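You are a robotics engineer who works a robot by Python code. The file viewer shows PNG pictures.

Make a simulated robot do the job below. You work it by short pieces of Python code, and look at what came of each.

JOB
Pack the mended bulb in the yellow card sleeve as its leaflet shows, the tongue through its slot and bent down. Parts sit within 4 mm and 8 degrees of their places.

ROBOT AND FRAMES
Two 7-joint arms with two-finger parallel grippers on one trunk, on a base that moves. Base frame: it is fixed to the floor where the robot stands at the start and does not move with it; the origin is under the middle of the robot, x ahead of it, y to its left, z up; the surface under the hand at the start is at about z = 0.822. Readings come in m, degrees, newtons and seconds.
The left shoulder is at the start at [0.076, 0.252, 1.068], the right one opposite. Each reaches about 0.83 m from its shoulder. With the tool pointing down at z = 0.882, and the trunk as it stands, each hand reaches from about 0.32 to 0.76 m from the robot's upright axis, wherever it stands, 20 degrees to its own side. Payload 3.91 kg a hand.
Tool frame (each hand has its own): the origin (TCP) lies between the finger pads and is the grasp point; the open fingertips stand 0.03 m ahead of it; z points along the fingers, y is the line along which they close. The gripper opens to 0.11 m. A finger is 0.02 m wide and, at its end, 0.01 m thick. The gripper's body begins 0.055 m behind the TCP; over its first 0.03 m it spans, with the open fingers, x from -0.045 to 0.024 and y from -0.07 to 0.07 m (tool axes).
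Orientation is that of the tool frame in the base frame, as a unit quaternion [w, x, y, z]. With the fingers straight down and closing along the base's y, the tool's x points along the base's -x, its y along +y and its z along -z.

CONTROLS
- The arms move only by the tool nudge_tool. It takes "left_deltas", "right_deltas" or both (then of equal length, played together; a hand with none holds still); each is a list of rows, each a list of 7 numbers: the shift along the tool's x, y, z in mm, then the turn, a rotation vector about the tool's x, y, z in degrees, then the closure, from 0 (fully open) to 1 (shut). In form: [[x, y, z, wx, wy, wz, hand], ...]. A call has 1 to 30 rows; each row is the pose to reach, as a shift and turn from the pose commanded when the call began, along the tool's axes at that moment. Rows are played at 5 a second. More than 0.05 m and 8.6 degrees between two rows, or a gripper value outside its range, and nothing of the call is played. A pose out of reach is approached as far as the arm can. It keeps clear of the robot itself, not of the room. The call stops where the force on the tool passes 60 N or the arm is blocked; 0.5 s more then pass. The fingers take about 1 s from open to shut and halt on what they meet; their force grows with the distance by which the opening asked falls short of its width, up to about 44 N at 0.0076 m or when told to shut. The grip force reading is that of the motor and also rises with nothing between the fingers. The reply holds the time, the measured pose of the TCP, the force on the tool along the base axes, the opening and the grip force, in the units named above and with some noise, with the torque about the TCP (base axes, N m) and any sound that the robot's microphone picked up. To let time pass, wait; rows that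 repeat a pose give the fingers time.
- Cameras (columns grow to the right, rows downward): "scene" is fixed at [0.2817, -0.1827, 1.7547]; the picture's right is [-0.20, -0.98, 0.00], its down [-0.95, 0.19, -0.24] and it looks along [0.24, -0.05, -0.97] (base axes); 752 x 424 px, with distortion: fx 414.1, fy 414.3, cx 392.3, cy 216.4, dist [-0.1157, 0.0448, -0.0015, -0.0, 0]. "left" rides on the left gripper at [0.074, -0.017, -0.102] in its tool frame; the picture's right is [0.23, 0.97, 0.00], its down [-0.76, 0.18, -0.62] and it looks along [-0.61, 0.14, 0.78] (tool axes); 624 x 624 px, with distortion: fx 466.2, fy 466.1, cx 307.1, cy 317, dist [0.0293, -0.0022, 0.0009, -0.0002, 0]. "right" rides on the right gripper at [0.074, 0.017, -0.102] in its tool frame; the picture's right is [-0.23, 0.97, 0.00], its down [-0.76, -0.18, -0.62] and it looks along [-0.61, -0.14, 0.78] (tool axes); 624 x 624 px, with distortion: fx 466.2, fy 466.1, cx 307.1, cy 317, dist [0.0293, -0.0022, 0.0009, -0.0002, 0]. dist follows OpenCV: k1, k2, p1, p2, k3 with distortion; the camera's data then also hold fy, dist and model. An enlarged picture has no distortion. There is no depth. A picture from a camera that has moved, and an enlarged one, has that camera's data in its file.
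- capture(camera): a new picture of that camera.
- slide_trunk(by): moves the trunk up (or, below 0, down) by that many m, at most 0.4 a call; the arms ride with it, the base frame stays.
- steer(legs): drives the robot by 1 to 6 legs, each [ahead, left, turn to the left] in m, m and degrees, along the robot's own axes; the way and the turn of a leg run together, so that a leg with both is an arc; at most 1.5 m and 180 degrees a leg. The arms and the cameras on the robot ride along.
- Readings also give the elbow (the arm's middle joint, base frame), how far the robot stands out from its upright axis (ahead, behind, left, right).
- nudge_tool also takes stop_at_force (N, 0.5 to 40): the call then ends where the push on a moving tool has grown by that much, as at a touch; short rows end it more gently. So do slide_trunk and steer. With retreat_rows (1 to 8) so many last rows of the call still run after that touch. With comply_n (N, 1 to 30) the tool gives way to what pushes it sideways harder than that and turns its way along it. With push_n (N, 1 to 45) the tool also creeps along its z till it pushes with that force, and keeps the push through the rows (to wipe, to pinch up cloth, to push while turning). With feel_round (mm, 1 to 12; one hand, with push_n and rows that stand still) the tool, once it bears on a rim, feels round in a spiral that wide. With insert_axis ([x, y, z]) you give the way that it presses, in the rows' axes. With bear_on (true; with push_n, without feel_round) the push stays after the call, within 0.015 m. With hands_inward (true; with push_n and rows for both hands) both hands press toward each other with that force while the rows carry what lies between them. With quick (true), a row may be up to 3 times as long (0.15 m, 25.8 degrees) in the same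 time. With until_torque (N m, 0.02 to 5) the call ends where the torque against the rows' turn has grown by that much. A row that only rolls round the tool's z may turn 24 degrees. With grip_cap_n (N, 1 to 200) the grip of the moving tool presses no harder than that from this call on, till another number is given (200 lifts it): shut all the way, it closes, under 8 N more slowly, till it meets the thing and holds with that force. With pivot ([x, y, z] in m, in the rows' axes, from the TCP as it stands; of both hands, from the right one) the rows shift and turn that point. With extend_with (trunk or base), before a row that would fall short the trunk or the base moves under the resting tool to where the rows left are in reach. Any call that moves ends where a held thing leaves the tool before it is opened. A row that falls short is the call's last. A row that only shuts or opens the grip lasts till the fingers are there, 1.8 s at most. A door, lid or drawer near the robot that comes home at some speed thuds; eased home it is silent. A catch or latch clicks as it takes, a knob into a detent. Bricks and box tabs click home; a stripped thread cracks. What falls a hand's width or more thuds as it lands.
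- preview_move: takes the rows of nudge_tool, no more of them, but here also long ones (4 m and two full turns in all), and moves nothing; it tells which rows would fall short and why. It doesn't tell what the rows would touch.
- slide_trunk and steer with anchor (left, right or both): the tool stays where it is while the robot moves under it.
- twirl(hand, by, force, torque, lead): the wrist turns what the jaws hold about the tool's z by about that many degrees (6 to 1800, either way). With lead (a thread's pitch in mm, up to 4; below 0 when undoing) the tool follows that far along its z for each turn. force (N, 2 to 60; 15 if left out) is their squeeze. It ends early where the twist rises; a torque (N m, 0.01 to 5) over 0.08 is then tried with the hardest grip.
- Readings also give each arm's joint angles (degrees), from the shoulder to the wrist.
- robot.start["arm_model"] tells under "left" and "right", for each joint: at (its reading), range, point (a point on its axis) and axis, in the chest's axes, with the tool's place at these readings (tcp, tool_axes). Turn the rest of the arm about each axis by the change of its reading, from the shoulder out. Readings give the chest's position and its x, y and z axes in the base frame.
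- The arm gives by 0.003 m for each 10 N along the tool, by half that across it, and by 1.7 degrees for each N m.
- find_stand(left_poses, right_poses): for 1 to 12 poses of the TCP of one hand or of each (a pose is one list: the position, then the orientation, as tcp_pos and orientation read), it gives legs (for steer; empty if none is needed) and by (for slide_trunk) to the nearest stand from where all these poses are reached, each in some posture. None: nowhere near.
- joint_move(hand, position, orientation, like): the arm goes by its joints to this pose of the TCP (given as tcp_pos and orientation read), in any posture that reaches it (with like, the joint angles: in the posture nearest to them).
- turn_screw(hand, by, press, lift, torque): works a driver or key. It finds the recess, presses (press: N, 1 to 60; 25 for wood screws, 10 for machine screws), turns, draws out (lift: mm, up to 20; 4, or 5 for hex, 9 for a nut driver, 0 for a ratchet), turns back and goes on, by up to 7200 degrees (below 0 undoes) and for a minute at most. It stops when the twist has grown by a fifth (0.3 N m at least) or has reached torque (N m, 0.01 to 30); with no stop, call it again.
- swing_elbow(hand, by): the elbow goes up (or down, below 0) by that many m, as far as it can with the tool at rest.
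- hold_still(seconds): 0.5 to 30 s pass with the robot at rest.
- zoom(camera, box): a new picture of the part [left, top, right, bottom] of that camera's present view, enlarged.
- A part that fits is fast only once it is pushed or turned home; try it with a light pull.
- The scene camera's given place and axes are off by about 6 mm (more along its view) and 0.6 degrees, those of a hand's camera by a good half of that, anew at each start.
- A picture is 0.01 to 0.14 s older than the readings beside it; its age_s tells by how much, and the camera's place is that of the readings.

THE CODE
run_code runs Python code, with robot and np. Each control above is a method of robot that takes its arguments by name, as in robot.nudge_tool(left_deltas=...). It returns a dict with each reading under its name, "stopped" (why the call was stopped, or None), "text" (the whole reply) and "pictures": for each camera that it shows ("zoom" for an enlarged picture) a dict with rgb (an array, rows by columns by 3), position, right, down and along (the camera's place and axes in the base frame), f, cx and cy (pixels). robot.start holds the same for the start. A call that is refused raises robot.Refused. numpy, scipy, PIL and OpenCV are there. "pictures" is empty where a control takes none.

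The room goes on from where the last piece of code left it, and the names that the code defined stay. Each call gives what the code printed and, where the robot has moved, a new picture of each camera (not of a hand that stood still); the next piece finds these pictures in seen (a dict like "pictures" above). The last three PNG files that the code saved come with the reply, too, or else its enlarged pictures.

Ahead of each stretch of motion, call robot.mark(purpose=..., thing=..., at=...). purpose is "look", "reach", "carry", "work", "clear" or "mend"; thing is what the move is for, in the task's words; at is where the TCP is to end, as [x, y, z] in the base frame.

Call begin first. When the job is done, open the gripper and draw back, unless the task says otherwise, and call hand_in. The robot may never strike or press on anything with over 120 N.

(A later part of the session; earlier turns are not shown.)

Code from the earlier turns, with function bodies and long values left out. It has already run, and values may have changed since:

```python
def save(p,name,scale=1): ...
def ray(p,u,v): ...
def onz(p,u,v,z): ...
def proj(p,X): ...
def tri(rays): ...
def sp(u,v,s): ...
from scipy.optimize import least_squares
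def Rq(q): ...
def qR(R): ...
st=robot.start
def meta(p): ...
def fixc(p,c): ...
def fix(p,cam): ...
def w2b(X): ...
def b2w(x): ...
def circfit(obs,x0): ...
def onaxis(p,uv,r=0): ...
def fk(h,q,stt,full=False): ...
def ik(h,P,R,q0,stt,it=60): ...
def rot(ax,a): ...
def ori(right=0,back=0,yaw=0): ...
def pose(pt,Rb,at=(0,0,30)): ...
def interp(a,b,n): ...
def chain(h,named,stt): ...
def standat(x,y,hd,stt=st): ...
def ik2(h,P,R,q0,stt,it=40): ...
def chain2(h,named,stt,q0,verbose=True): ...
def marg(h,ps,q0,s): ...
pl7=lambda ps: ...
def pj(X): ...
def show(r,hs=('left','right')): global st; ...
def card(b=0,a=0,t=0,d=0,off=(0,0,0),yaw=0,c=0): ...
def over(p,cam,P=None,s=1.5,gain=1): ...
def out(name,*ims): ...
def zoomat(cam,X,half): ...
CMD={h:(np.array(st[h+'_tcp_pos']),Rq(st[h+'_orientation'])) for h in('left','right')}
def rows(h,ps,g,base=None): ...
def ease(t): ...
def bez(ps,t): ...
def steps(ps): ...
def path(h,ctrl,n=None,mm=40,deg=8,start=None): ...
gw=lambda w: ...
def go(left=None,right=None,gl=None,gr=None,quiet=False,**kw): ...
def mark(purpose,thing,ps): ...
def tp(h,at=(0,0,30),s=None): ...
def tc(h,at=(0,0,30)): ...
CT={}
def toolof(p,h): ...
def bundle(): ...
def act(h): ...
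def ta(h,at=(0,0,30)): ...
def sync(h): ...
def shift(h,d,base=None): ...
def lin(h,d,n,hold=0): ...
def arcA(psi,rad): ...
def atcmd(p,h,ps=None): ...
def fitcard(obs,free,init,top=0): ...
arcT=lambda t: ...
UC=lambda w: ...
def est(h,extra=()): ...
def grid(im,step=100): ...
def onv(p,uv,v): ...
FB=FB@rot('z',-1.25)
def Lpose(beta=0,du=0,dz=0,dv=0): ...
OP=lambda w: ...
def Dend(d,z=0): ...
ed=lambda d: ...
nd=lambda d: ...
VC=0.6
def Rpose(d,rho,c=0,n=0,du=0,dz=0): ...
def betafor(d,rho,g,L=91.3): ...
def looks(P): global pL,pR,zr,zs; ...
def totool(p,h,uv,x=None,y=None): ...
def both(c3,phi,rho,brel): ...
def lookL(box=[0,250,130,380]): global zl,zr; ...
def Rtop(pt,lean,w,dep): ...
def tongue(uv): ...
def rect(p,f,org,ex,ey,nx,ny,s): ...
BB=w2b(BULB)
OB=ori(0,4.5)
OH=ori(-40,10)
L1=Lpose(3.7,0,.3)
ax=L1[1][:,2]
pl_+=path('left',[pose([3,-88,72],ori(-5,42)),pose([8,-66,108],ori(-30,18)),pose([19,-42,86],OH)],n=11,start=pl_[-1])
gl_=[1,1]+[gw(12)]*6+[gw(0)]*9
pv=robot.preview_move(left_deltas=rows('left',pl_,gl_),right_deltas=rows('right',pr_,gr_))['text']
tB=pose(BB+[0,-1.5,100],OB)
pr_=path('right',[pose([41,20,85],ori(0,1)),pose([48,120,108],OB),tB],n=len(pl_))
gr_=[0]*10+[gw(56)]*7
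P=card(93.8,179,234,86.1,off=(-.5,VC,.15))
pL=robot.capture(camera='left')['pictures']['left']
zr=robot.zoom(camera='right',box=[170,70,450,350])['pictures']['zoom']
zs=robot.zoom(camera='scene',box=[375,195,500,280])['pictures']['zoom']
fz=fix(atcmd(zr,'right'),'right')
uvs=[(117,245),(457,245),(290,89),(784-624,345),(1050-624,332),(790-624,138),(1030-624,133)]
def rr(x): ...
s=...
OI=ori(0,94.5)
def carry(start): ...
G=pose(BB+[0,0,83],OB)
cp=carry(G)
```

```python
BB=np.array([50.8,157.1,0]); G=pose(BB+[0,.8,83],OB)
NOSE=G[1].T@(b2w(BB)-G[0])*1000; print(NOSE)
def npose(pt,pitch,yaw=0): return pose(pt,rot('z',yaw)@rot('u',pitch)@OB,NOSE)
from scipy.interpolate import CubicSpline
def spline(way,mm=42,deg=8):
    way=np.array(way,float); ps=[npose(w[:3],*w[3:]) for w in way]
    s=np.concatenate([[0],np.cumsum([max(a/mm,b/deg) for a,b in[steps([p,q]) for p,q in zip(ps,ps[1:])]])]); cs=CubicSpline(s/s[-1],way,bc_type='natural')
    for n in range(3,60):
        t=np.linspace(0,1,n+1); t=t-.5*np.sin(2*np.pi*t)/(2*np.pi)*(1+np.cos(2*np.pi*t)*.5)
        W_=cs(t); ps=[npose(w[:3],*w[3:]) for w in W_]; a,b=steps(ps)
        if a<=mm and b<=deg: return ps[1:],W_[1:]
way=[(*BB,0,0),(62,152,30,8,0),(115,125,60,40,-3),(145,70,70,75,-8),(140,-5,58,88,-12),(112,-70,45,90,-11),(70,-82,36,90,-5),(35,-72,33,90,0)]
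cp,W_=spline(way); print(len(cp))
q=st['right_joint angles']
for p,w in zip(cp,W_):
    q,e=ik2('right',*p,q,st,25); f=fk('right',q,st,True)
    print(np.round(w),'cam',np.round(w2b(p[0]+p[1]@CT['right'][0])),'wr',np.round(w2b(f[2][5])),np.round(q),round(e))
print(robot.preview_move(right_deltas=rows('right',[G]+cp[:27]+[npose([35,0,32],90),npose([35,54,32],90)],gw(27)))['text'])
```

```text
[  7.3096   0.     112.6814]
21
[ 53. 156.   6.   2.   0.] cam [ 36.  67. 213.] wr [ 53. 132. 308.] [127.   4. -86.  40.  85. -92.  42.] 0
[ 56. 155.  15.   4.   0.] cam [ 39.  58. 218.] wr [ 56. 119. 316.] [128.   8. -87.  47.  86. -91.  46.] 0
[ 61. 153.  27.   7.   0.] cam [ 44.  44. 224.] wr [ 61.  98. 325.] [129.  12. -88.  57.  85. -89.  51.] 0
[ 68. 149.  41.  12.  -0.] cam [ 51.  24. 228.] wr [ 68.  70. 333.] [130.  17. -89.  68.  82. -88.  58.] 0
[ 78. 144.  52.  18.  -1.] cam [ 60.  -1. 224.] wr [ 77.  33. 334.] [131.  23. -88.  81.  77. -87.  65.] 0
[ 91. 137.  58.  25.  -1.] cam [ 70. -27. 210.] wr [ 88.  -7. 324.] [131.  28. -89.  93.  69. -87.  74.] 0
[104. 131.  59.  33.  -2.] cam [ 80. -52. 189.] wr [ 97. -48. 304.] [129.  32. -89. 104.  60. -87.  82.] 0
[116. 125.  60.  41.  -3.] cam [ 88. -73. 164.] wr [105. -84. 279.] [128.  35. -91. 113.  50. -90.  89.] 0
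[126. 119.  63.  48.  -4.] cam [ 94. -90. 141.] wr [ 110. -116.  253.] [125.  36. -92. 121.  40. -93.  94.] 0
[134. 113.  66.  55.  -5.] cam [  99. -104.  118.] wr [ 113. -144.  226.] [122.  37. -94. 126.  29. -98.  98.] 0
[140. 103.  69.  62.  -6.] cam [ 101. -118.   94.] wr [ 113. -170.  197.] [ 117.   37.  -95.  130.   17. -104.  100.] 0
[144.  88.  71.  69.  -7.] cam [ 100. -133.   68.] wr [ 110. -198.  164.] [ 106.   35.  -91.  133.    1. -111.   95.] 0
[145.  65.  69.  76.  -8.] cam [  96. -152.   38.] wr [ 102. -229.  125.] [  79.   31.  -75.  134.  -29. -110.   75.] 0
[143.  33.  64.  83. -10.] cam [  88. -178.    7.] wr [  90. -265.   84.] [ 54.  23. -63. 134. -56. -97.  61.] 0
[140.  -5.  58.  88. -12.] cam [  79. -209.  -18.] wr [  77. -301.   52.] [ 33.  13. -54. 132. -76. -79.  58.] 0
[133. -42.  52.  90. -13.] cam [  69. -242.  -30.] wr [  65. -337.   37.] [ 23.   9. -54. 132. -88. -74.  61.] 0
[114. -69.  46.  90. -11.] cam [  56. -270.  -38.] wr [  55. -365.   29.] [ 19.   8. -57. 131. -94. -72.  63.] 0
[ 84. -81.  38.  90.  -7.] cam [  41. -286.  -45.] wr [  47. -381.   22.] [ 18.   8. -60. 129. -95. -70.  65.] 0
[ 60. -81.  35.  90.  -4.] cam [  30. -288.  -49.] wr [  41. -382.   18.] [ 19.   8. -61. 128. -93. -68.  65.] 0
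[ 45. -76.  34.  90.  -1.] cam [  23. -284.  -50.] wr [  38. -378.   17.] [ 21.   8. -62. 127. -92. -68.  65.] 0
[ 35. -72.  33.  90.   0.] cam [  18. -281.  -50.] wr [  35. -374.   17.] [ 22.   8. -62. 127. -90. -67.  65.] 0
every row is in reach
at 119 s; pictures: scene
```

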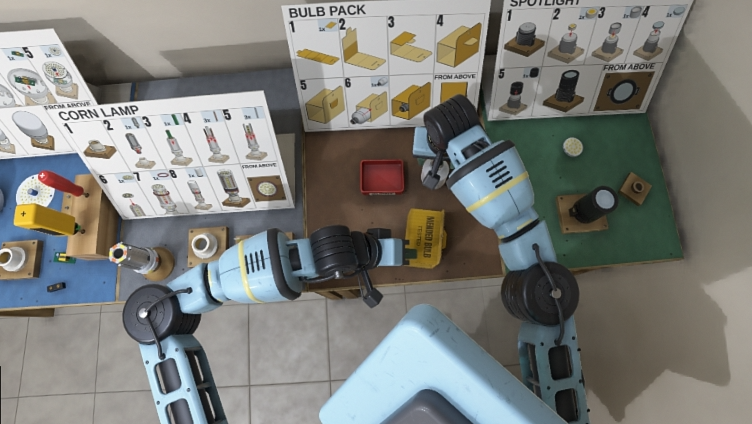

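```python
from scipy.spatial import cKDTree
def boxpts(lo,hi,d=6): return np.array(np.meshgrid(*[np.linspace(a,b,max(2,int(abs(b-a)/d)+1)) for a,b in zip(lo,hi)])).reshape(3,-1).T
th=np.linspace(0,2*np.pi,24); ring_=np.stack([np.cos(th),np.sin(th),0*th],1)
PARTS={'body':np.vstack([boxpts([-25,-68,-110],[25,68,-55]),boxpts([-55,-20,-115],[-25,20,-60]),boxpts([-13,-32,-55],[13,32,30])]),'cam':boxpts([50,-8,-128],[100,42,-77]),'wrist':np.vstack([ring_*55+[0,0,z] for z in range(-240,-110,10)]),'bulb':np.vstack([ring_*30+NOSE*z/112.7 for z in range(50,114,7)])}
Pc=card(93.8,179,234,86.1,off=(-.5,-1,.15)); sl=np.vstack([np.linspace(Pc[a+'n'],Pc[b+'n'],25)*[1,0,1]+[0,v,0] for a,b in[('c2','c1'),('c1','A'),('c3','D2'),('tc','tip')] for v in (np.linspace(-59,58,30) if a!='tc' else np.linspace(-22,22,10))])
obs_={'sleeve':cKDTree(sl),'ring':cKDTree(boxpts([160,80,0],[240,155,28])),'batt':cKDTree(boxpts([16,220,0],[36,242,68]))}
def clear(ps):
    for p in ps:
        o={}
        for k,X in PARTS.items():
            Y=w2b(p[0]+X@p[1].T/1000); 
            for n,T in obs_.items(): o[k+'-'+n]=T.query(Y)[0].min()
            o[k+'-table']=np.hypot(np.maximum(Y[:,2],0),np.maximum((-103+.185*Y[:,0]-Y[:,1])*.983,0)).min()
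        print(np.round(w2b(p[0]+p[1]@NOSE/1000)),[(k,round(v)) for k,v in sorted(o.items(),key=lambda x:x[1])[:3]])
way=[(*BB,0,0),(60,151,36,8,0),(115,122,72,40,-3),(152,62,84,75,-10),(146,-12,62,88,-13),(113,-74,45,90,-11),(70,-84,36,90,-5),(35,-72,34,90,0)]
cp,W_=spline(way,mm=36); print(len(cp)); clear(cp+[npose([35,0,32],90),npose([35,54,32],90)])
print(robot.preview_move(right_deltas=rows('right',[G]+cp[:27]+[npose([35,0,32],90),npose([35,54,32],90)],gw(27)))['text'])
```

```text
23
[ 52. 156.   6.] [('bulb-table', 3), ('bulb-batt', 36), ('body-batt', 57)]
[ 54. 155.  15.] [('bulb-table', 11), ('bulb-batt', 38), ('bulb-sleeve', 63)]
[ 57. 153.  27.] [('bulb-table', 21), ('bulb-batt', 41), ('bulb-sleeve', 60)]
[ 62. 150.  41.] [('bulb-table', 34), ('bulb-batt', 46), ('bulb-sleeve', 52)]
[ 70. 145.  54.] [('bulb-sleeve', 42), ('bulb-table', 44), ('bulb-batt', 54)]
[ 82. 140.  63.] [('bulb-sleeve', 33), ('bulb-table', 50), ('body-sleeve', 52)]
[ 95. 133.  68.] [('bulb-sleeve', 24), ('body-sleeve', 41), ('bulb-ring', 50)]
[109. 125.  71.] [('bulb-sleeve', 20), ('body-sleeve', 29), ('bulb-ring', 41)]
[122. 117.  74.] [('bulb-sleeve', 22), ('body-sleeve', 26), ('bulb-ring', 35)]
[133. 109.  79.] [('bulb-sleeve', 28), ('body-sleeve', 28), ('bulb-ring', 32)]
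[141.  99.  83.] [('body-sleeve', 31), ('bulb-ring', 31), ('bulb-sleeve', 34)]
[147.  87.  86.] [('body-sleeve', 25), ('bulb-ring', 31), ('bulb-sleeve', 38)]
[151.  70.  85.] [('body-sleeve', 27), ('bulb-ring', 34), ('bulb-sleeve', 40)]
[152.  49.  81.] [('body-sleeve', 27), ('bulb-sleeve', 40), ('bulb-ring', 42)]
[151.  22.  72.] [('body-sleeve', 28), ('bulb-sleeve', 32), ('bulb-table', 42)]
[147.  -8.  63.] [('bulb-sleeve', 28), ('bulb-table', 33), ('body-sleeve', 35)]
[140. -40.  55.] [('bulb-table', 25), ('bulb-sleeve', 28), ('body-table', 51)]
[124. -65.  48.] [('bulb-table', 18), ('bulb-sleeve', 26), ('body-table', 61)]
[ 99. -80.  41.] [('bulb-table', 11), ('bulb-sleeve', 16), ('body-table', 69)]
[ 73. -84.  36.] [('bulb-table', 6), ('bulb-sleeve', 22), ('body-table', 69)]
[ 55. -80.  35.] [('bulb-table', 5), ('bulb-sleeve', 19), ('body-table', 64)]
[ 43. -76.  34.] [('bulb-table', 4), ('bulb-sleeve', 15), ('body-table', 59)]
[ 35. -72.  34.] [('bulb-table', 4), ('bulb-sleeve', 13), ('body-table', 55)]
[35. -0. 32.] [('bulb-table', 1), ('bulb-sleeve', 3), ('body-table', 18)]
[35. 54. 32.] [('body-sleeve', 0), ('bulb-table', 1), ('bulb-sleeve', 3)]
every row is in reach
at 119 s; pictures: scene
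```

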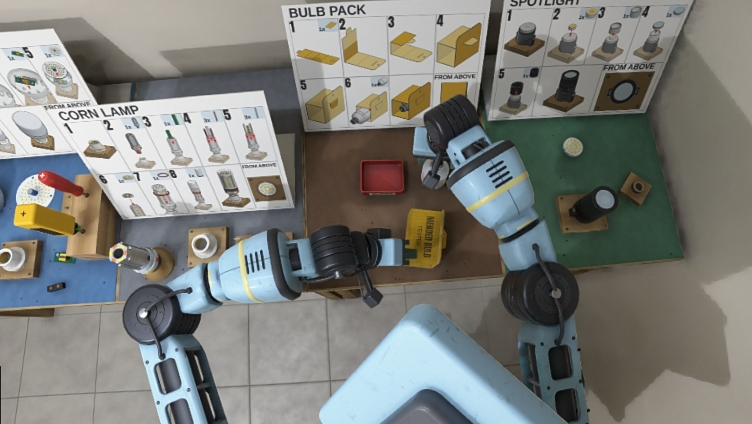

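```python
G=pose(BB+[0,.8,84.5],OB); NOSE=G[1].T@(b2w(BB)-G[0])*1000
mark('reach','mended bulb',G)
pr_=path('right',[G],n=4); pl_=[pose([19,-42,z],OH) for z in(81,75.5,72,70.3,70.3)]
r=go(left=pl_[:4],right=pr_,gl=1,gr=[gw(48),gw(40),gw(36),gw(36)])
r=go(right=[G],gr=1,grip_cap_n=30)
zr=robot.zoom(camera='right',box=[160,60,440,340])['pictures']['zoom']; pL=robot.capture(camera='left')['pictures']['left']
out('o.png',over(pL,'left',P,1,1.1),over(zr,'right',None,1))
```

```text
left tip [ 18.7 -43.4  73.5] z [ 0.636  0.178 -0.751] y [-0.764  0.008 -0.646] F [0.2 0.5 6.5] M [-0.04 -0.08  0.01] w 0.0 33.7 q [ 118.   30.  -87.  106.  -88.   51. -109.]
right tip [ 50.8 157.1  85.5] z [-0.004  0.074 -0.997] y [-1.    -0.006  0.004] F [ 0.1 -0.2 -1.3] M [-0.02  0.03 -0.04] w 0.0356 0.1 q [125.   1. -83.  32.  83. -93.  38.]
["left joints allow a turn about the tool's z of: [60.0, -280.0]", "right joints allow a turn about the tool's z of: [130.0, -210.0]"]
left tip [ 18.7 -43.3  73.4] z [ 0.636  0.181 -0.75 ] y [-0.763  0.005 -0.646] F [-0.4 -0.3  5.9] M [ 0.   -0.1  -0.02] w 0.0 34.3 q [ 118.   30.  -87.  106.  -88.   51. -109.]
right tip [ 50.5 157.4  85.6] z [-0.004  0.076 -0.997] y [-1.    -0.     0.004] F [ 0.8 -0.4  0.1] M [-0.03  0.05  0.  ] w 0.0246 29.1 q [125.   1. -83.  32.  83. -93.  38.]
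['left_mean force: [-0.05, 0.29, 6.18]', 'right_mean force: [-0.28, -0.09, 0.03]', "right joints allow a turn about the tool's z of: [130.0, -210.0]"]
at 121 s; pictures: scene, right, left, o.png
```

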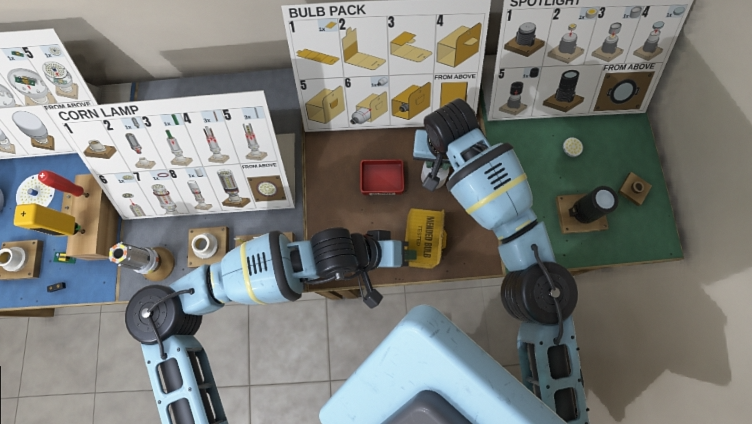

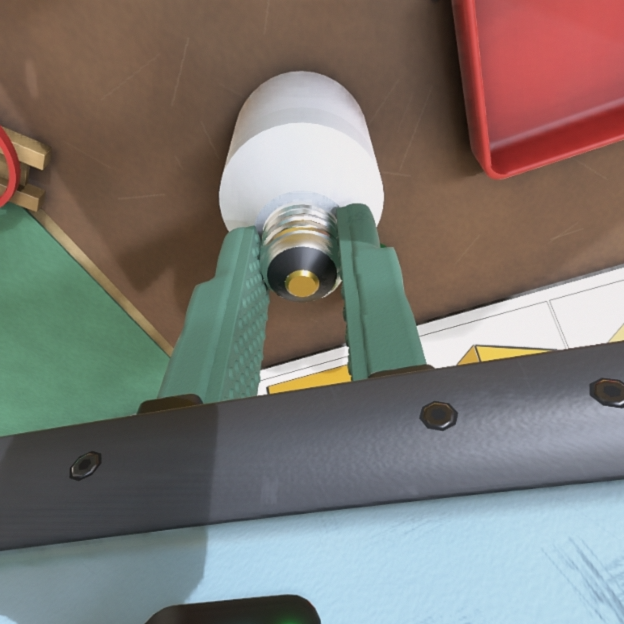

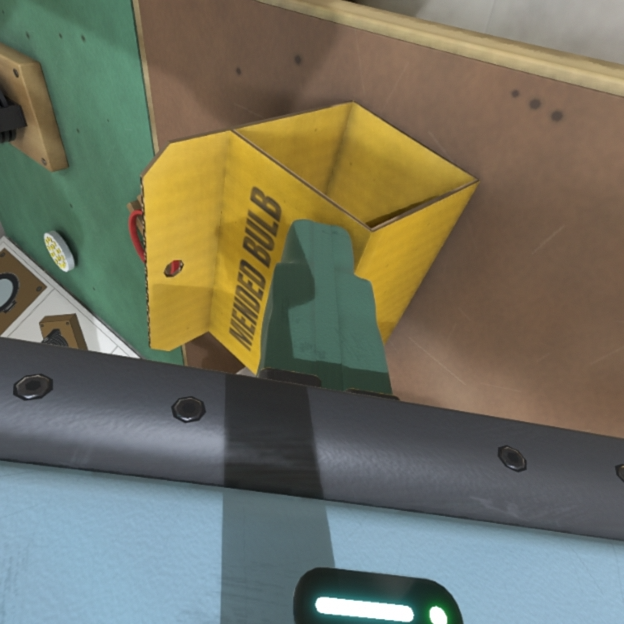

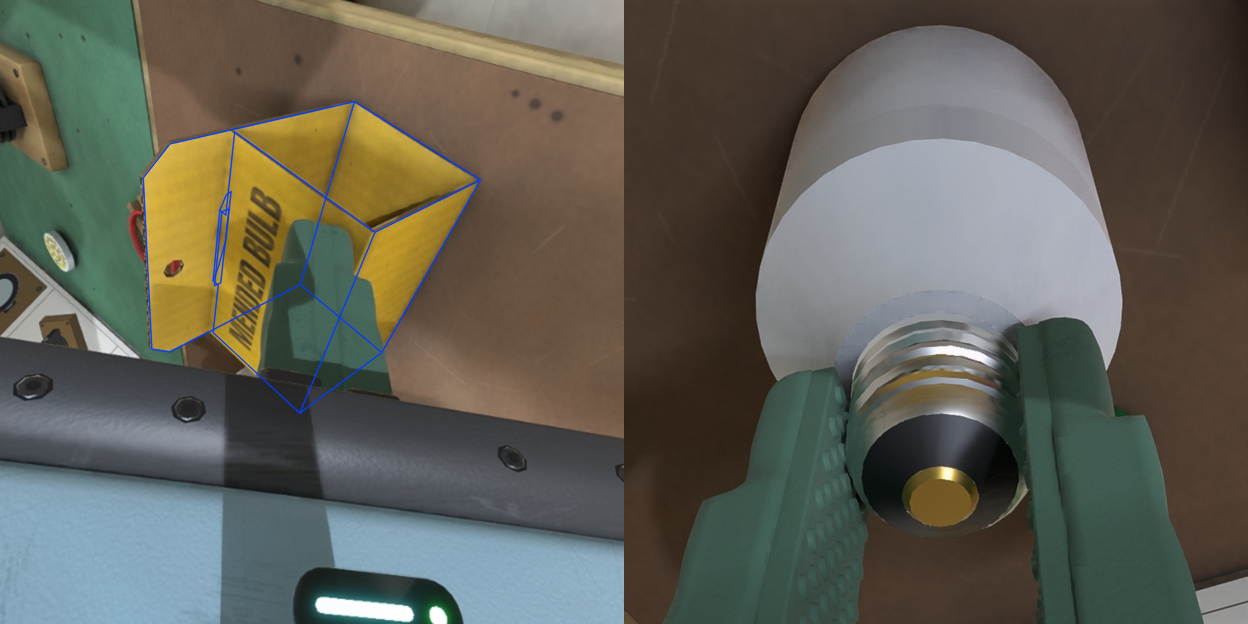

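```python
ZG=zr
way=[(*BB,0,0),(60,151,36,8,0),(115,122,72,40,-3),(152,62,85,75,-10),(146,-12,65,88,-13),(113,-74,49,90,-11),(70,-84,41,90,-5),(35,-71,36,90,0)]
cp,W_=spline(way,mm=36)
pv=robot.preview_move(right_deltas=rows('right',cp+[npose([35,0,32],90),npose([35,54,32],90)],1))['text']; print(len(cp),pv)
if pv.startswith('every'):
    mark('carry','mended bulb',npose([34,54,32],90))
    r=go(right=cp,gr=1)
    zr=robot.zoom(camera='right',box=[160,60,440,340])['pictures']['zoom']; pL=robot.capture(camera='left')['pictures']['left']
    out('o.png',over(pL,'left',P,1,1.1),over(zr,'right',None,1)); est('right')
    zs=robot.zoom(camera='scene',box=[345,200,505,330])['pictures']['zoom']; out('s.png',over(zs,'scene',None,1.5,1.2))
```

```text
23 every row is in reach
left tip [ 18.7 -43.1  73.4] z [ 0.636  0.181 -0.75 ] y [-0.763  0.005 -0.646] F [0.3 0.9 6.6] M [-0.01 -0.04 -0.04] w 0.0 33.9 q [ 118.   30.  -87.  106.  -88.   51. -109.]
right tip [  34.9 -154.4   37.9] z [-0.     0.997  0.076] y [-1.    -0.001  0.002] F [0.6 0.3 0. ] M [-0.03  0.03 -0.02] w 0.0246 28.2 q [ 43.  14. -79. 127. -80. -90.  66.]
["right joints allow a turn about the tool's z of: [100.0, -240.0]"]
right readings-cmd [array([-0.1,  1.1,  1.2]), array([-0.8,  1. ,  0.8])] [array([-0.17,  0.12,  0.03]), array([-0.11,  0.06, -0.13])]
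at 126 s; pictures: scene, right, o.png, s.png
```

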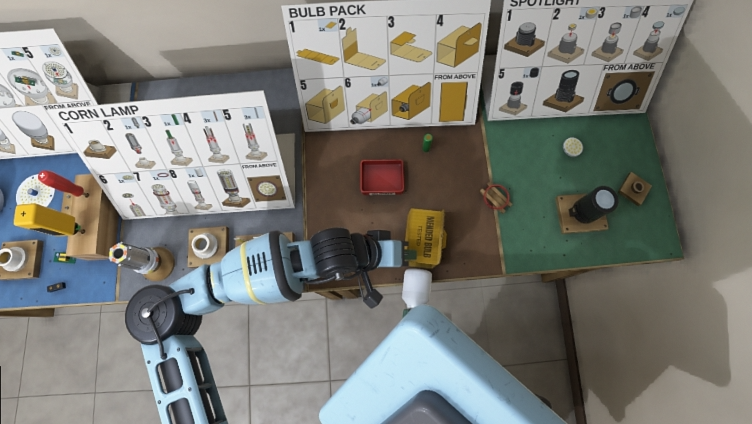

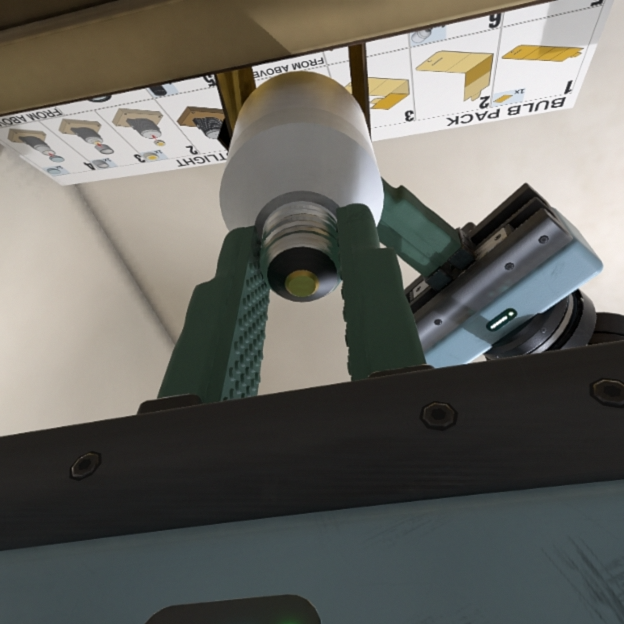

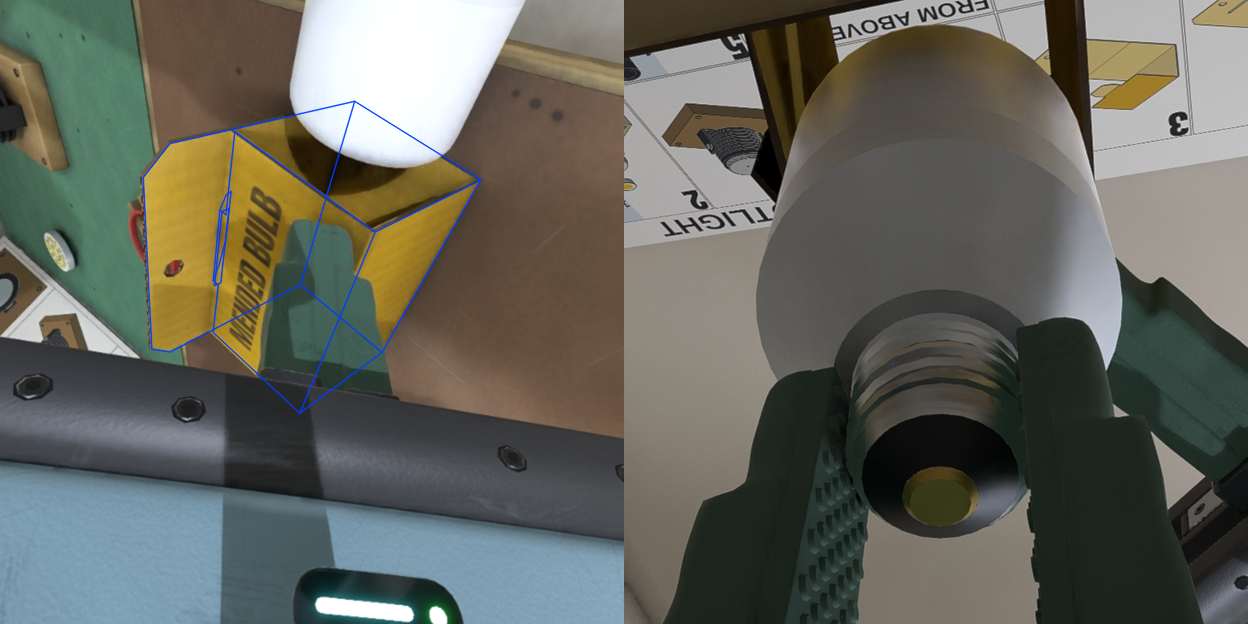

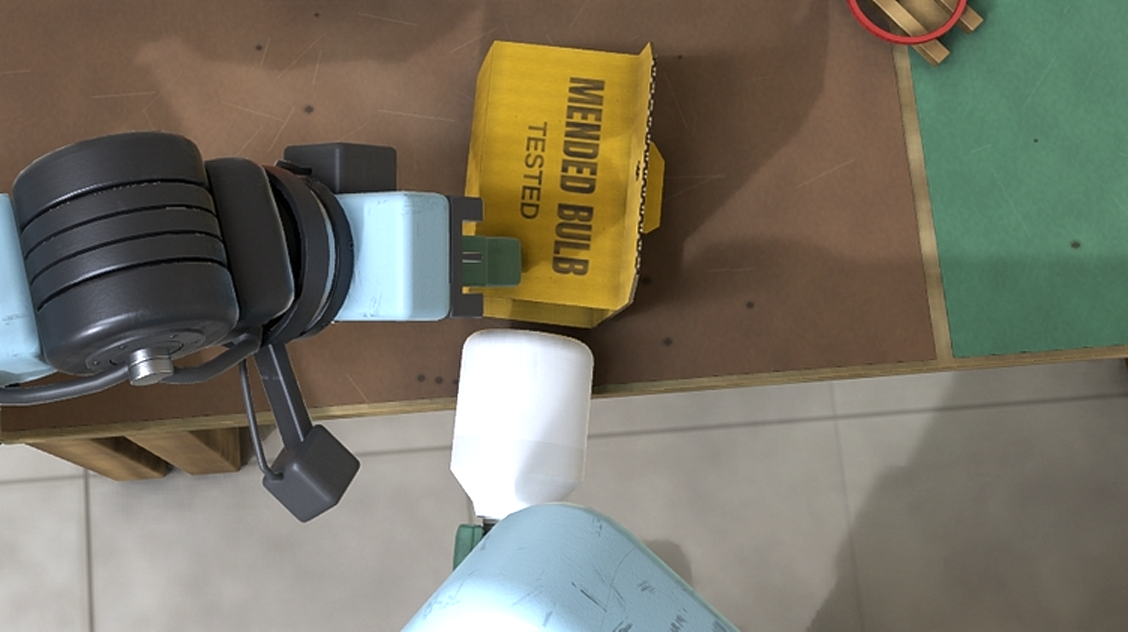

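```python
zl=robot.zoom(camera='left',box=[215,0,535,320])['pictures']['zoom']
P=card(93.8,179,234,86.1,off=(-.5,0,.15))
fl0=fix(pL,'left'); fs0=fix(zs,'scene')
oL={'c2n':(478,181),'c1n':(371.5,230.5),'An':(232.5,130.5),'c3n':(353,102.5),'D1n':(168,143.5),'D2n':(142.5,178),'D2f':(149.5,348),'Af':(210,331)}
oS={k:sp(*uv,1.5) for k,uv in {'c1f':(494,41),'Af':(639,55),'c3n':(594,327),'D1n':(630,303),'D1f':(651,43),'An':(619,309)}.items()}
def refine(f,o,sr):
    s=least_squares(lambda c:np.concatenate([proj(fixc(f,c),b2w(P[k]))-uv for k,uv in o.items()]+[c[:3]/.003,c[3:]/sr]),np.zeros(6),x_scale=.001); print(np.round(s.x*1000,1),np.round(s.fun[:-6],1)); return s.x
cL=refine(fl0,oL,.004); cS=refine(fs0,oS,.004); fl=fixc(fl0,cL); fs=fixc(fs0,cS)
sil=[(fl,uv) for uv in[(305,1),(291.5,88),(525,1),(454,141)]]+[(fs,sp(*uv,1.5)) for uv in[(461.5,356),(451,466),(594,367),(584,478)]]
def rs(x):
    a=np.array([x[0],-71,x[1]]); e=np.array([x[2]/57.3,1,x[3]/57.3]); o_=[]
    for f,uv in sil:
        o,d=ray(f,*uv); o=w2b(o); d=d@FB; n=np.cross(d,e); o_.append(abs((o-a)@n)/np.linalg.norm(n)-x[4])
    return o_+[x[3]*.3]
s=least_squares(rs,[35,36,0,0,29]); print('u,z,yaw,pitch,r',s.x,np.round(s.fun,2))
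fz=fix(atcmd(zr,'right'),'right')
for uv in[(461,2),(469,172),(124,33),(152,190)]: print(onv(fz,uv,-58.5))
out('o.png',over(zl,'left',None,1.4,1))
```

```text
[ 0.7  0.1 -1.4  1.6  1.6 -2.9] [-0.6 -0.8  0.4  1.2  0.4  1.1 -0.6 -0.6  0.3 -0.3 -0.9 -1.1  0.3 -0.1  1.1  0.5]
[-0.6 -0.4  1.  -0.9  0.1 -0.6] [ 0.8  0.4 -0.9  0.5  1.1  0.4  0.3 -0.6  0.3 -0.8 -1.5  0.1]
u,z,yaw,pitch,r [33.3563 37.0626  0.1231 -0.7543 29.3784] [ 0.2  -0.52 -0.04 -0.53  0.48  0.11  0.26  0.04 -0.23]
[  0.4342 -58.5     16.3594]
[  3.3859 -58.5     49.8568]
[ 65.943 -58.5     6.641]
[ 71.1898 -58.5     37.793 ]
at 126 s; pictures: o.png
```

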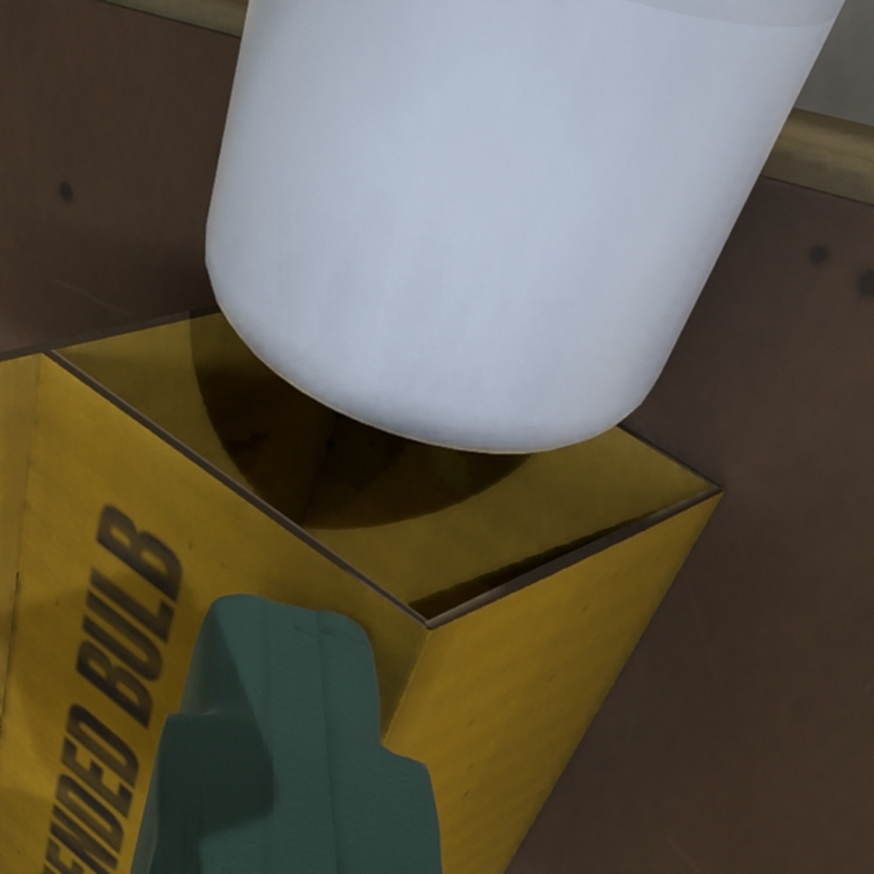

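```python
mark('carry','mended bulb',npose([35,53,30.5],90))
r=go(right=[npose([35.5,-67,33.8],90.2),npose([35.7,-62,32.4],90.3),npose([35.7,-54,32.2],90.3),npose([35.7,-46,32.2],90.3)],gr=1,stop_at_force=4)
if not r['stopped']:
    r=go(right=[npose([35.7,v,32.2],90.3) for v in(-39,-29,-17,-5,7,19,30,39,44,46)],gr=1)
zl=robot.zoom(camera='left',box=[215,0,515,300])['pictures']['zoom']; zr=robot.zoom(camera='right',box=[160,100,440,380])['pictures']['zoom']
out('o.png',over(zl,'left',None,1,1.2),over(zr,'right',None,1,1.5)); est('right')
zs=robot.zoom(camera='scene',box=[365,200,485,305])['pictures']['zoom']; out('s.png',over(zs,'scene',None,1.5,1.2))
```

```text
left tip [ 18.7 -43.1  73.5] z [ 0.636  0.181 -0.75 ] y [-0.763  0.005 -0.646] F [ 0.  -0.7  6.7] M [-0.03 -0.09  0.  ] w 0.0 33.8 q [ 118.   30.  -87.  106.  -88.   51. -109.]
right tip [  35.7 -130.5   34.5] z [0.001 0.996 0.084] y [-1.     0.001  0.002] F [ 0.1  0.4 -1.1] M [-0.05  0.02 -0.04] w 0.0246 29.2 q [ 45.  16. -77. 125. -77. -89.  68.]
["right joints allow a turn about the tool's z of: [100.0, -250.0]"]
left tip [ 18.7 -43.1  73.5] z [ 0.636  0.181 -0.75 ] y [-0.763  0.005 -0.646] F [0.5 0.2 5.7] M [-0.06 -0.08  0.02] w 0.0 34.5 q [ 118.   30.  -87.  106.  -88.   51. -109.]
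right tip [ 34.9 -38.7  33.6] z [0.005 0.996 0.084] y [-1.     0.005  0.004] F [ 0.2  0.3 -1.1] M [-0.03  0.01  0.  ] w 0.0246 29.2 q [ 52.  16. -68. 117. -66. -81.  72.]
["right joints allow a turn about the tool's z of: [110.0, -270.0]"]
right readings-cmd [array([-0.9, -0.2,  1.1]), array([-1.3,  0.2,  0.8])] [array([ 0.01,  0.21, -0.29]), array([ 0.04,  0.16, -0.14])]
at 130 s; pictures: scene, right, o.png, s.png
```

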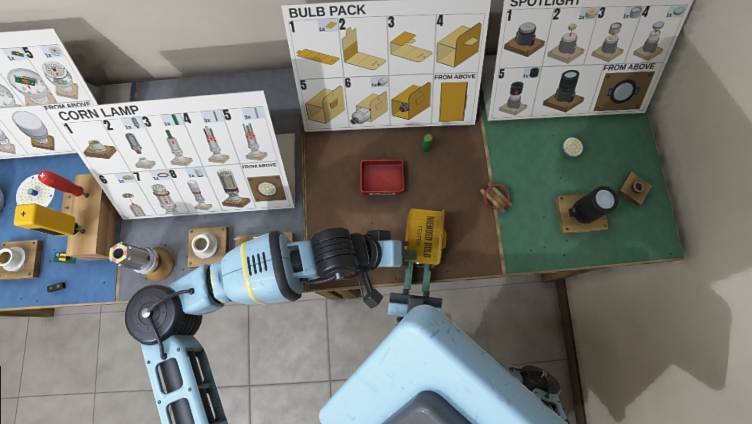

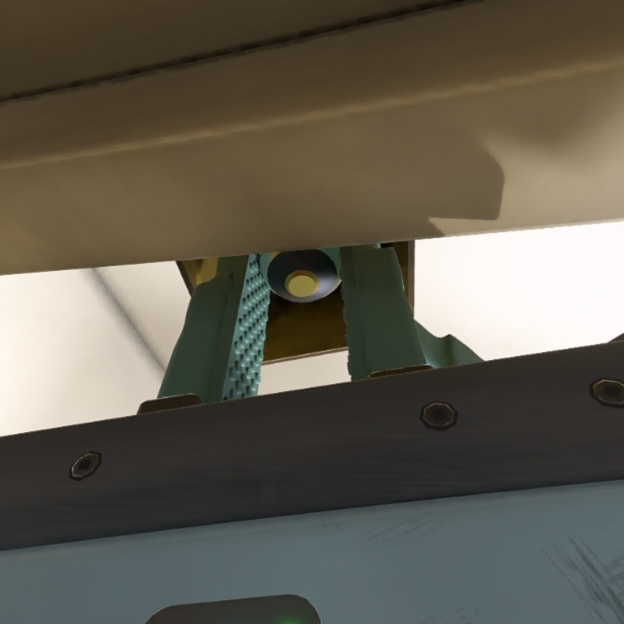

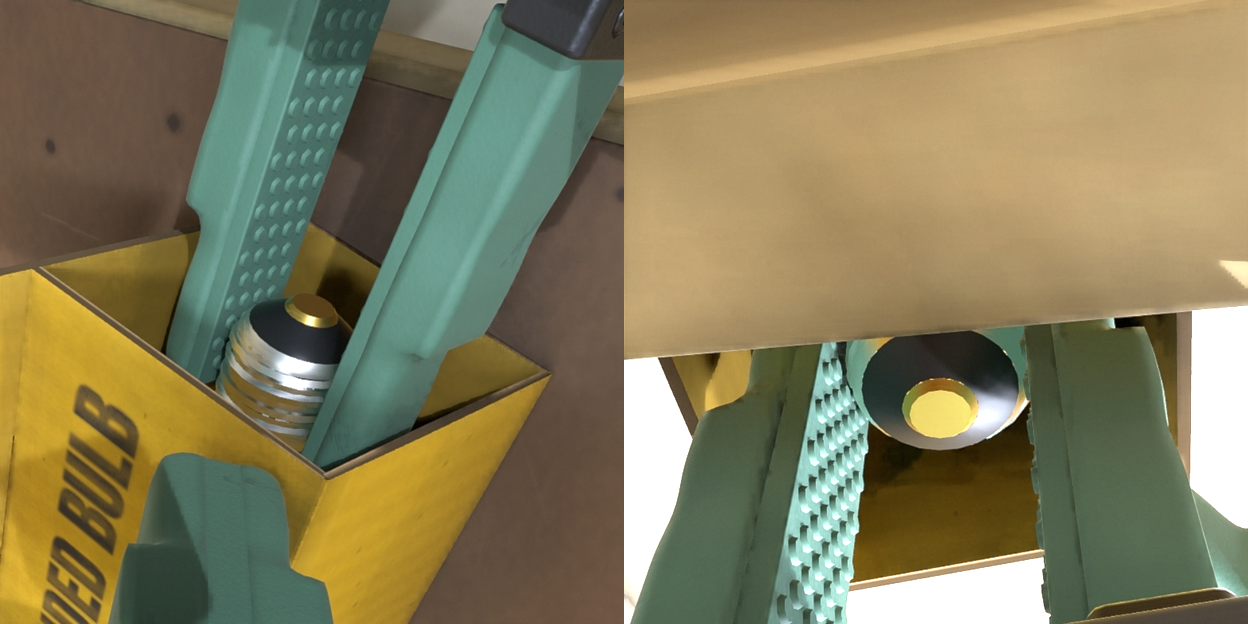

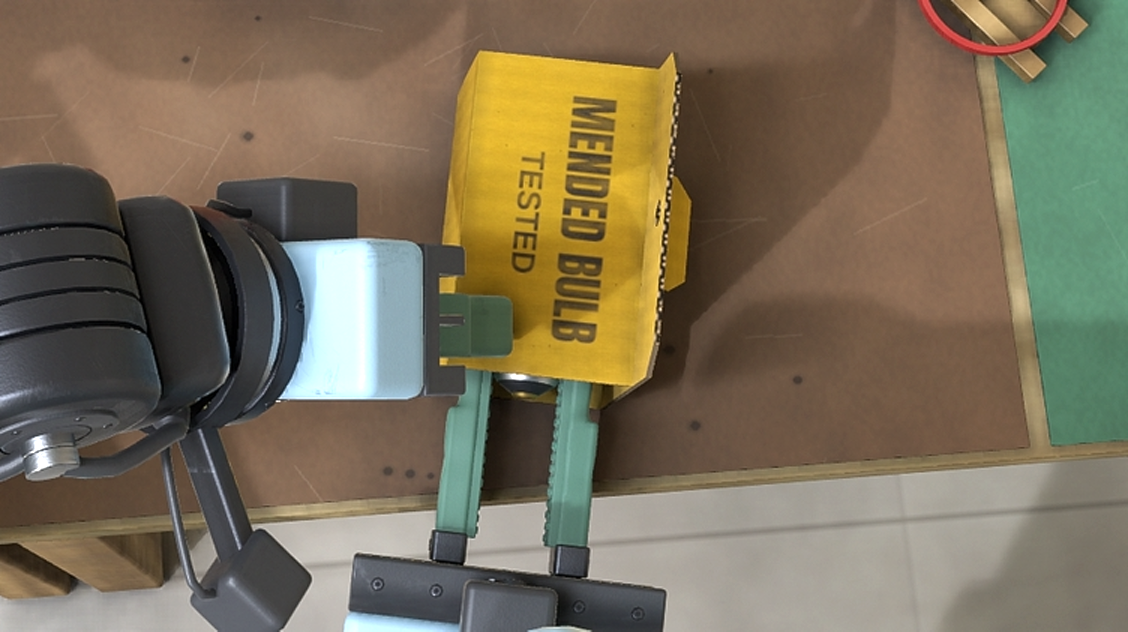

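```python
fl=fixc(fix(zl,'left'),cL); fs=fixc(fix(zs,'scene'),cS); fz=fix(atcmd(zr,'right'),'right')
# use the camera pose of the earlier, refined left picture (the left hand has not moved)
fl0b=dict(zl); fl0b.update({k:pL[k] for k in('position','right','down','along')}); fl=fixc(fix(fl0b,'left'),cL)
print([np.round(proj(fl,b2w(P[k]))) for k in('c2n','c1n','An')],[np.round(proj(fs,b2w(P[k]))*1.5) for k in('c1f','An','D1n')])
X,e=tri([ray(fl,312,306),ray(fs,*sp(523,396.5,1.5))]); print(w2b(X),e)
X,e=tri([ray(fl,312,306),ray(fz,939-624,414)]); print(w2b(X),e)
print('cmd cap tip',tc('right',NOSE*1+ (CMD['right'][1].T@FB@[0,-107,0])))
for uv in[(858-624,585),(1040-624,553)]: print('A edge',w2b(onz(fz,*uv,.822+.066)))
for z in(32,33,34): print(w2b(onz(fl,312,306,.822+z/1000)),w2b(onz(fs,*sp(523,396.5,1.5),.822+z/1000)))
```

```text
[array([546., 373.]), array([327., 479.]), array([ 38., 271.])] [array([480.,  52.]), array([631., 385.]), array([648., 376.])]
[ 32.7929 -61.6059  35.1651] [0.00048519221303459437, 0.00048519221303468767]
[ 35.5219 -60.3772  32.037 ] [0.000690003750419286, 0.0006900037504192727]
cmd cap tip [ 35.7 -61.   32.2]
A edge [ 57.143  -56.5698  66.    ]
A edge [ 28.3743 -56.2847  66.    ]
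[ 34.8291 -60.2001  32.    ] [ 32.6337 -60.8019  32.    ]
[ 34.2793 -60.7665  33.    ] [ 32.585  -60.9384  33.    ]
[ 33.7295 -61.333   34.    ] [ 32.5362 -61.0749  34.    ]
at 130 s; pictures: none, as the robot has not moved
```

```python
tE=npose([35.2,53.4,29.8],90.1)
mark('carry','mended bulb',tE)
r=go(right=[npose([35.4,50,31.8],90.3),npose([35.2,53.2,31],90.2),tE,tE],gr=1)
r=go(right=[tE],gr=gw(30.5))
def capat():
    global zl,zr,zs
    zl=robot.zoom(camera='left',box=[215,0,515,300])['pictures']['zoom']; zr=robot.zoom(camera='right',box=[160,100,440,380])['pictures']['zoom']
    out('o.png',over(zl,'left',None,1,1.2),over(zr,'right',None,1,1.5))
capat()
```

```text
left tip [ 18.7 -43.1  73.4] z [ 0.636  0.181 -0.75 ] y [-0.763  0.005 -0.646] F [-0.6 -0.2  6.7] M [-0.04 -0.07  0.01] w 0.0 34.1 q [ 118.   30.  -87.  106.  -88.   51. -109.]
right tip [ 33.8 -31.7  32.5] z [0.005 0.996 0.084] y [-1.     0.005  0.004] F [-0.1 -0.   0.1] M [-0.03  0.01  0.  ] w 0.0246 29.1 q [ 54.  16. -68. 116. -65. -81.  73.]
["right joints allow a turn about the tool's z of: [110.0, -270.0]"]
left tip [ 18.8 -43.1  73.4] z [ 0.636  0.181 -0.75 ] y [-0.763  0.005 -0.646] F [0.1 0.1 6.8] M [ 0.   -0.07  0.01] w 0.0 33.4 q [ 118.   30.  -87.  106.  -88.   51. -109.]
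right tip [ 33.7 -32.1  32.6] z [0.002 0.997 0.074] y [-1.     0.002  0.002] F [-0.4  0.3  0.1] M [0.   0.02 0.01] w 0.0303 0.1 q [ 54.  16. -68. 116. -64. -82.  73.]
['left_mean force: [-0.36, -0.22, 6.19]', 'right_mean force: [0.06, -0.03, -0.07]', "right joints allow a turn about the tool's z of: [110.0, -270.0]"]
at 132 s; pictures: scene, right, o.png
```

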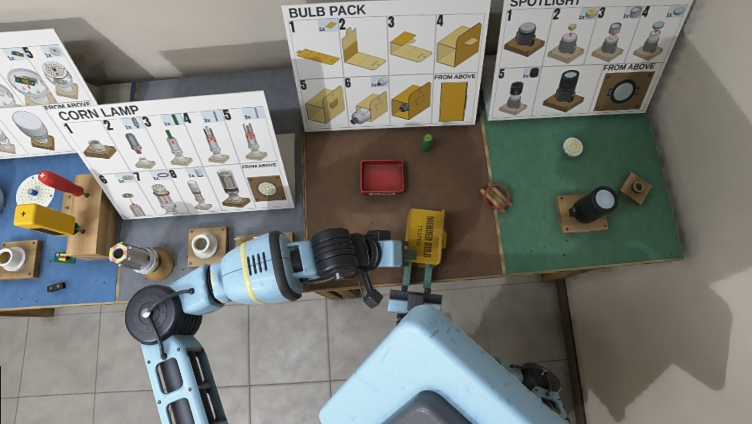

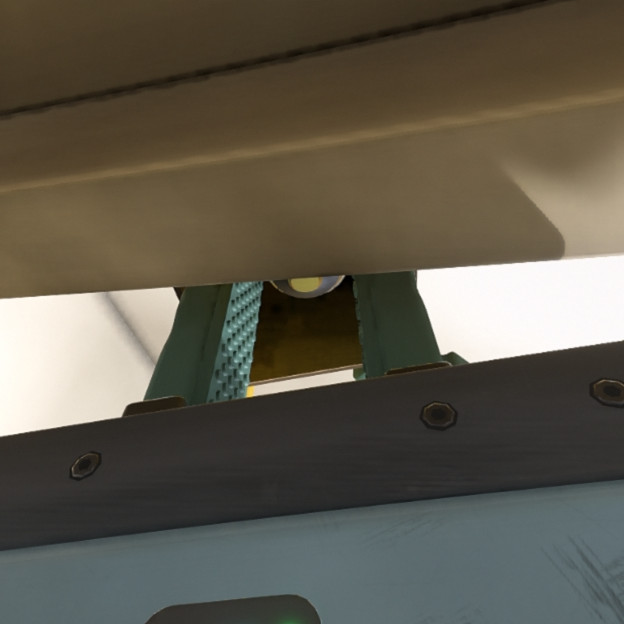

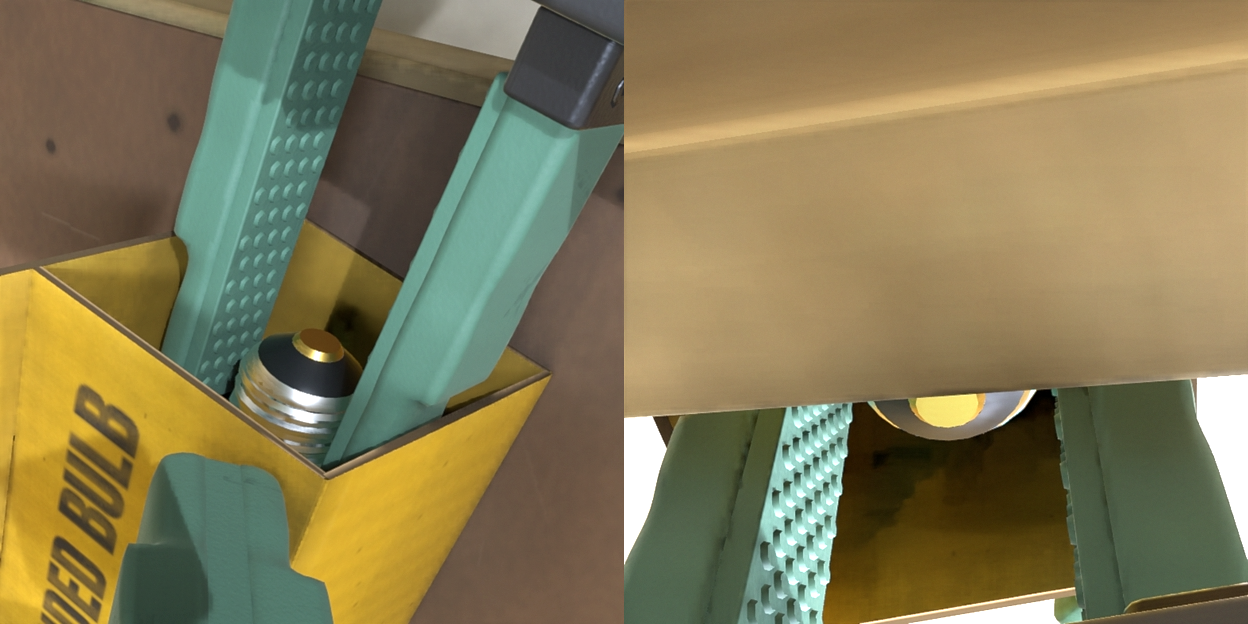

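```python
X=w2b(onz(fl,321,340,.822+.031)); print(X)
if abs(X[1]+53.8)<2:
    tO=npose([35.2,-15,33],90.1)
    mark('clear','mended bulb',tO)
    r=go(right=[npose([35.2,v,z],90.1) for v,z in[(49,30),(39,30.4),(24,31),(8,32),(-6,32.6),(-15,33)]],gr=[gw(30.5)]*5+[gw(70)])
    capat()
    zs=robot.zoom(camera='scene',box=[365,200,485,305])['pictures']['zoom']; out('s.png',over(zs,'scene',None,1.5,1.2))
```

```text
[ 31.2948 -55.0128  31.    ]
left tip [ 18.8 -43.1  73.4] z [ 0.636  0.181 -0.75 ] y [-0.763  0.005 -0.646] F [ 0.4 -0.4  5.5] M [-0.03 -0.07  0.02] w 0.0 33.7 q [ 118.   30.  -87.  106.  -88.   51. -109.]
right tip [ 34.6 -98.7  33.6] z [-0.001  0.997  0.074] y [-1.    -0.001  0.002] F [-0.6 -0.2  0.6] M [ 0.    0.   -0.02] w 0.0696 0.1 q [ 48.  16. -74. 123. -72. -87.  69.]
["right joints allow a turn about the tool's z of: [100.0, -250.0]"]
at 134 s; pictures: scene, right, o.png, s.png
```

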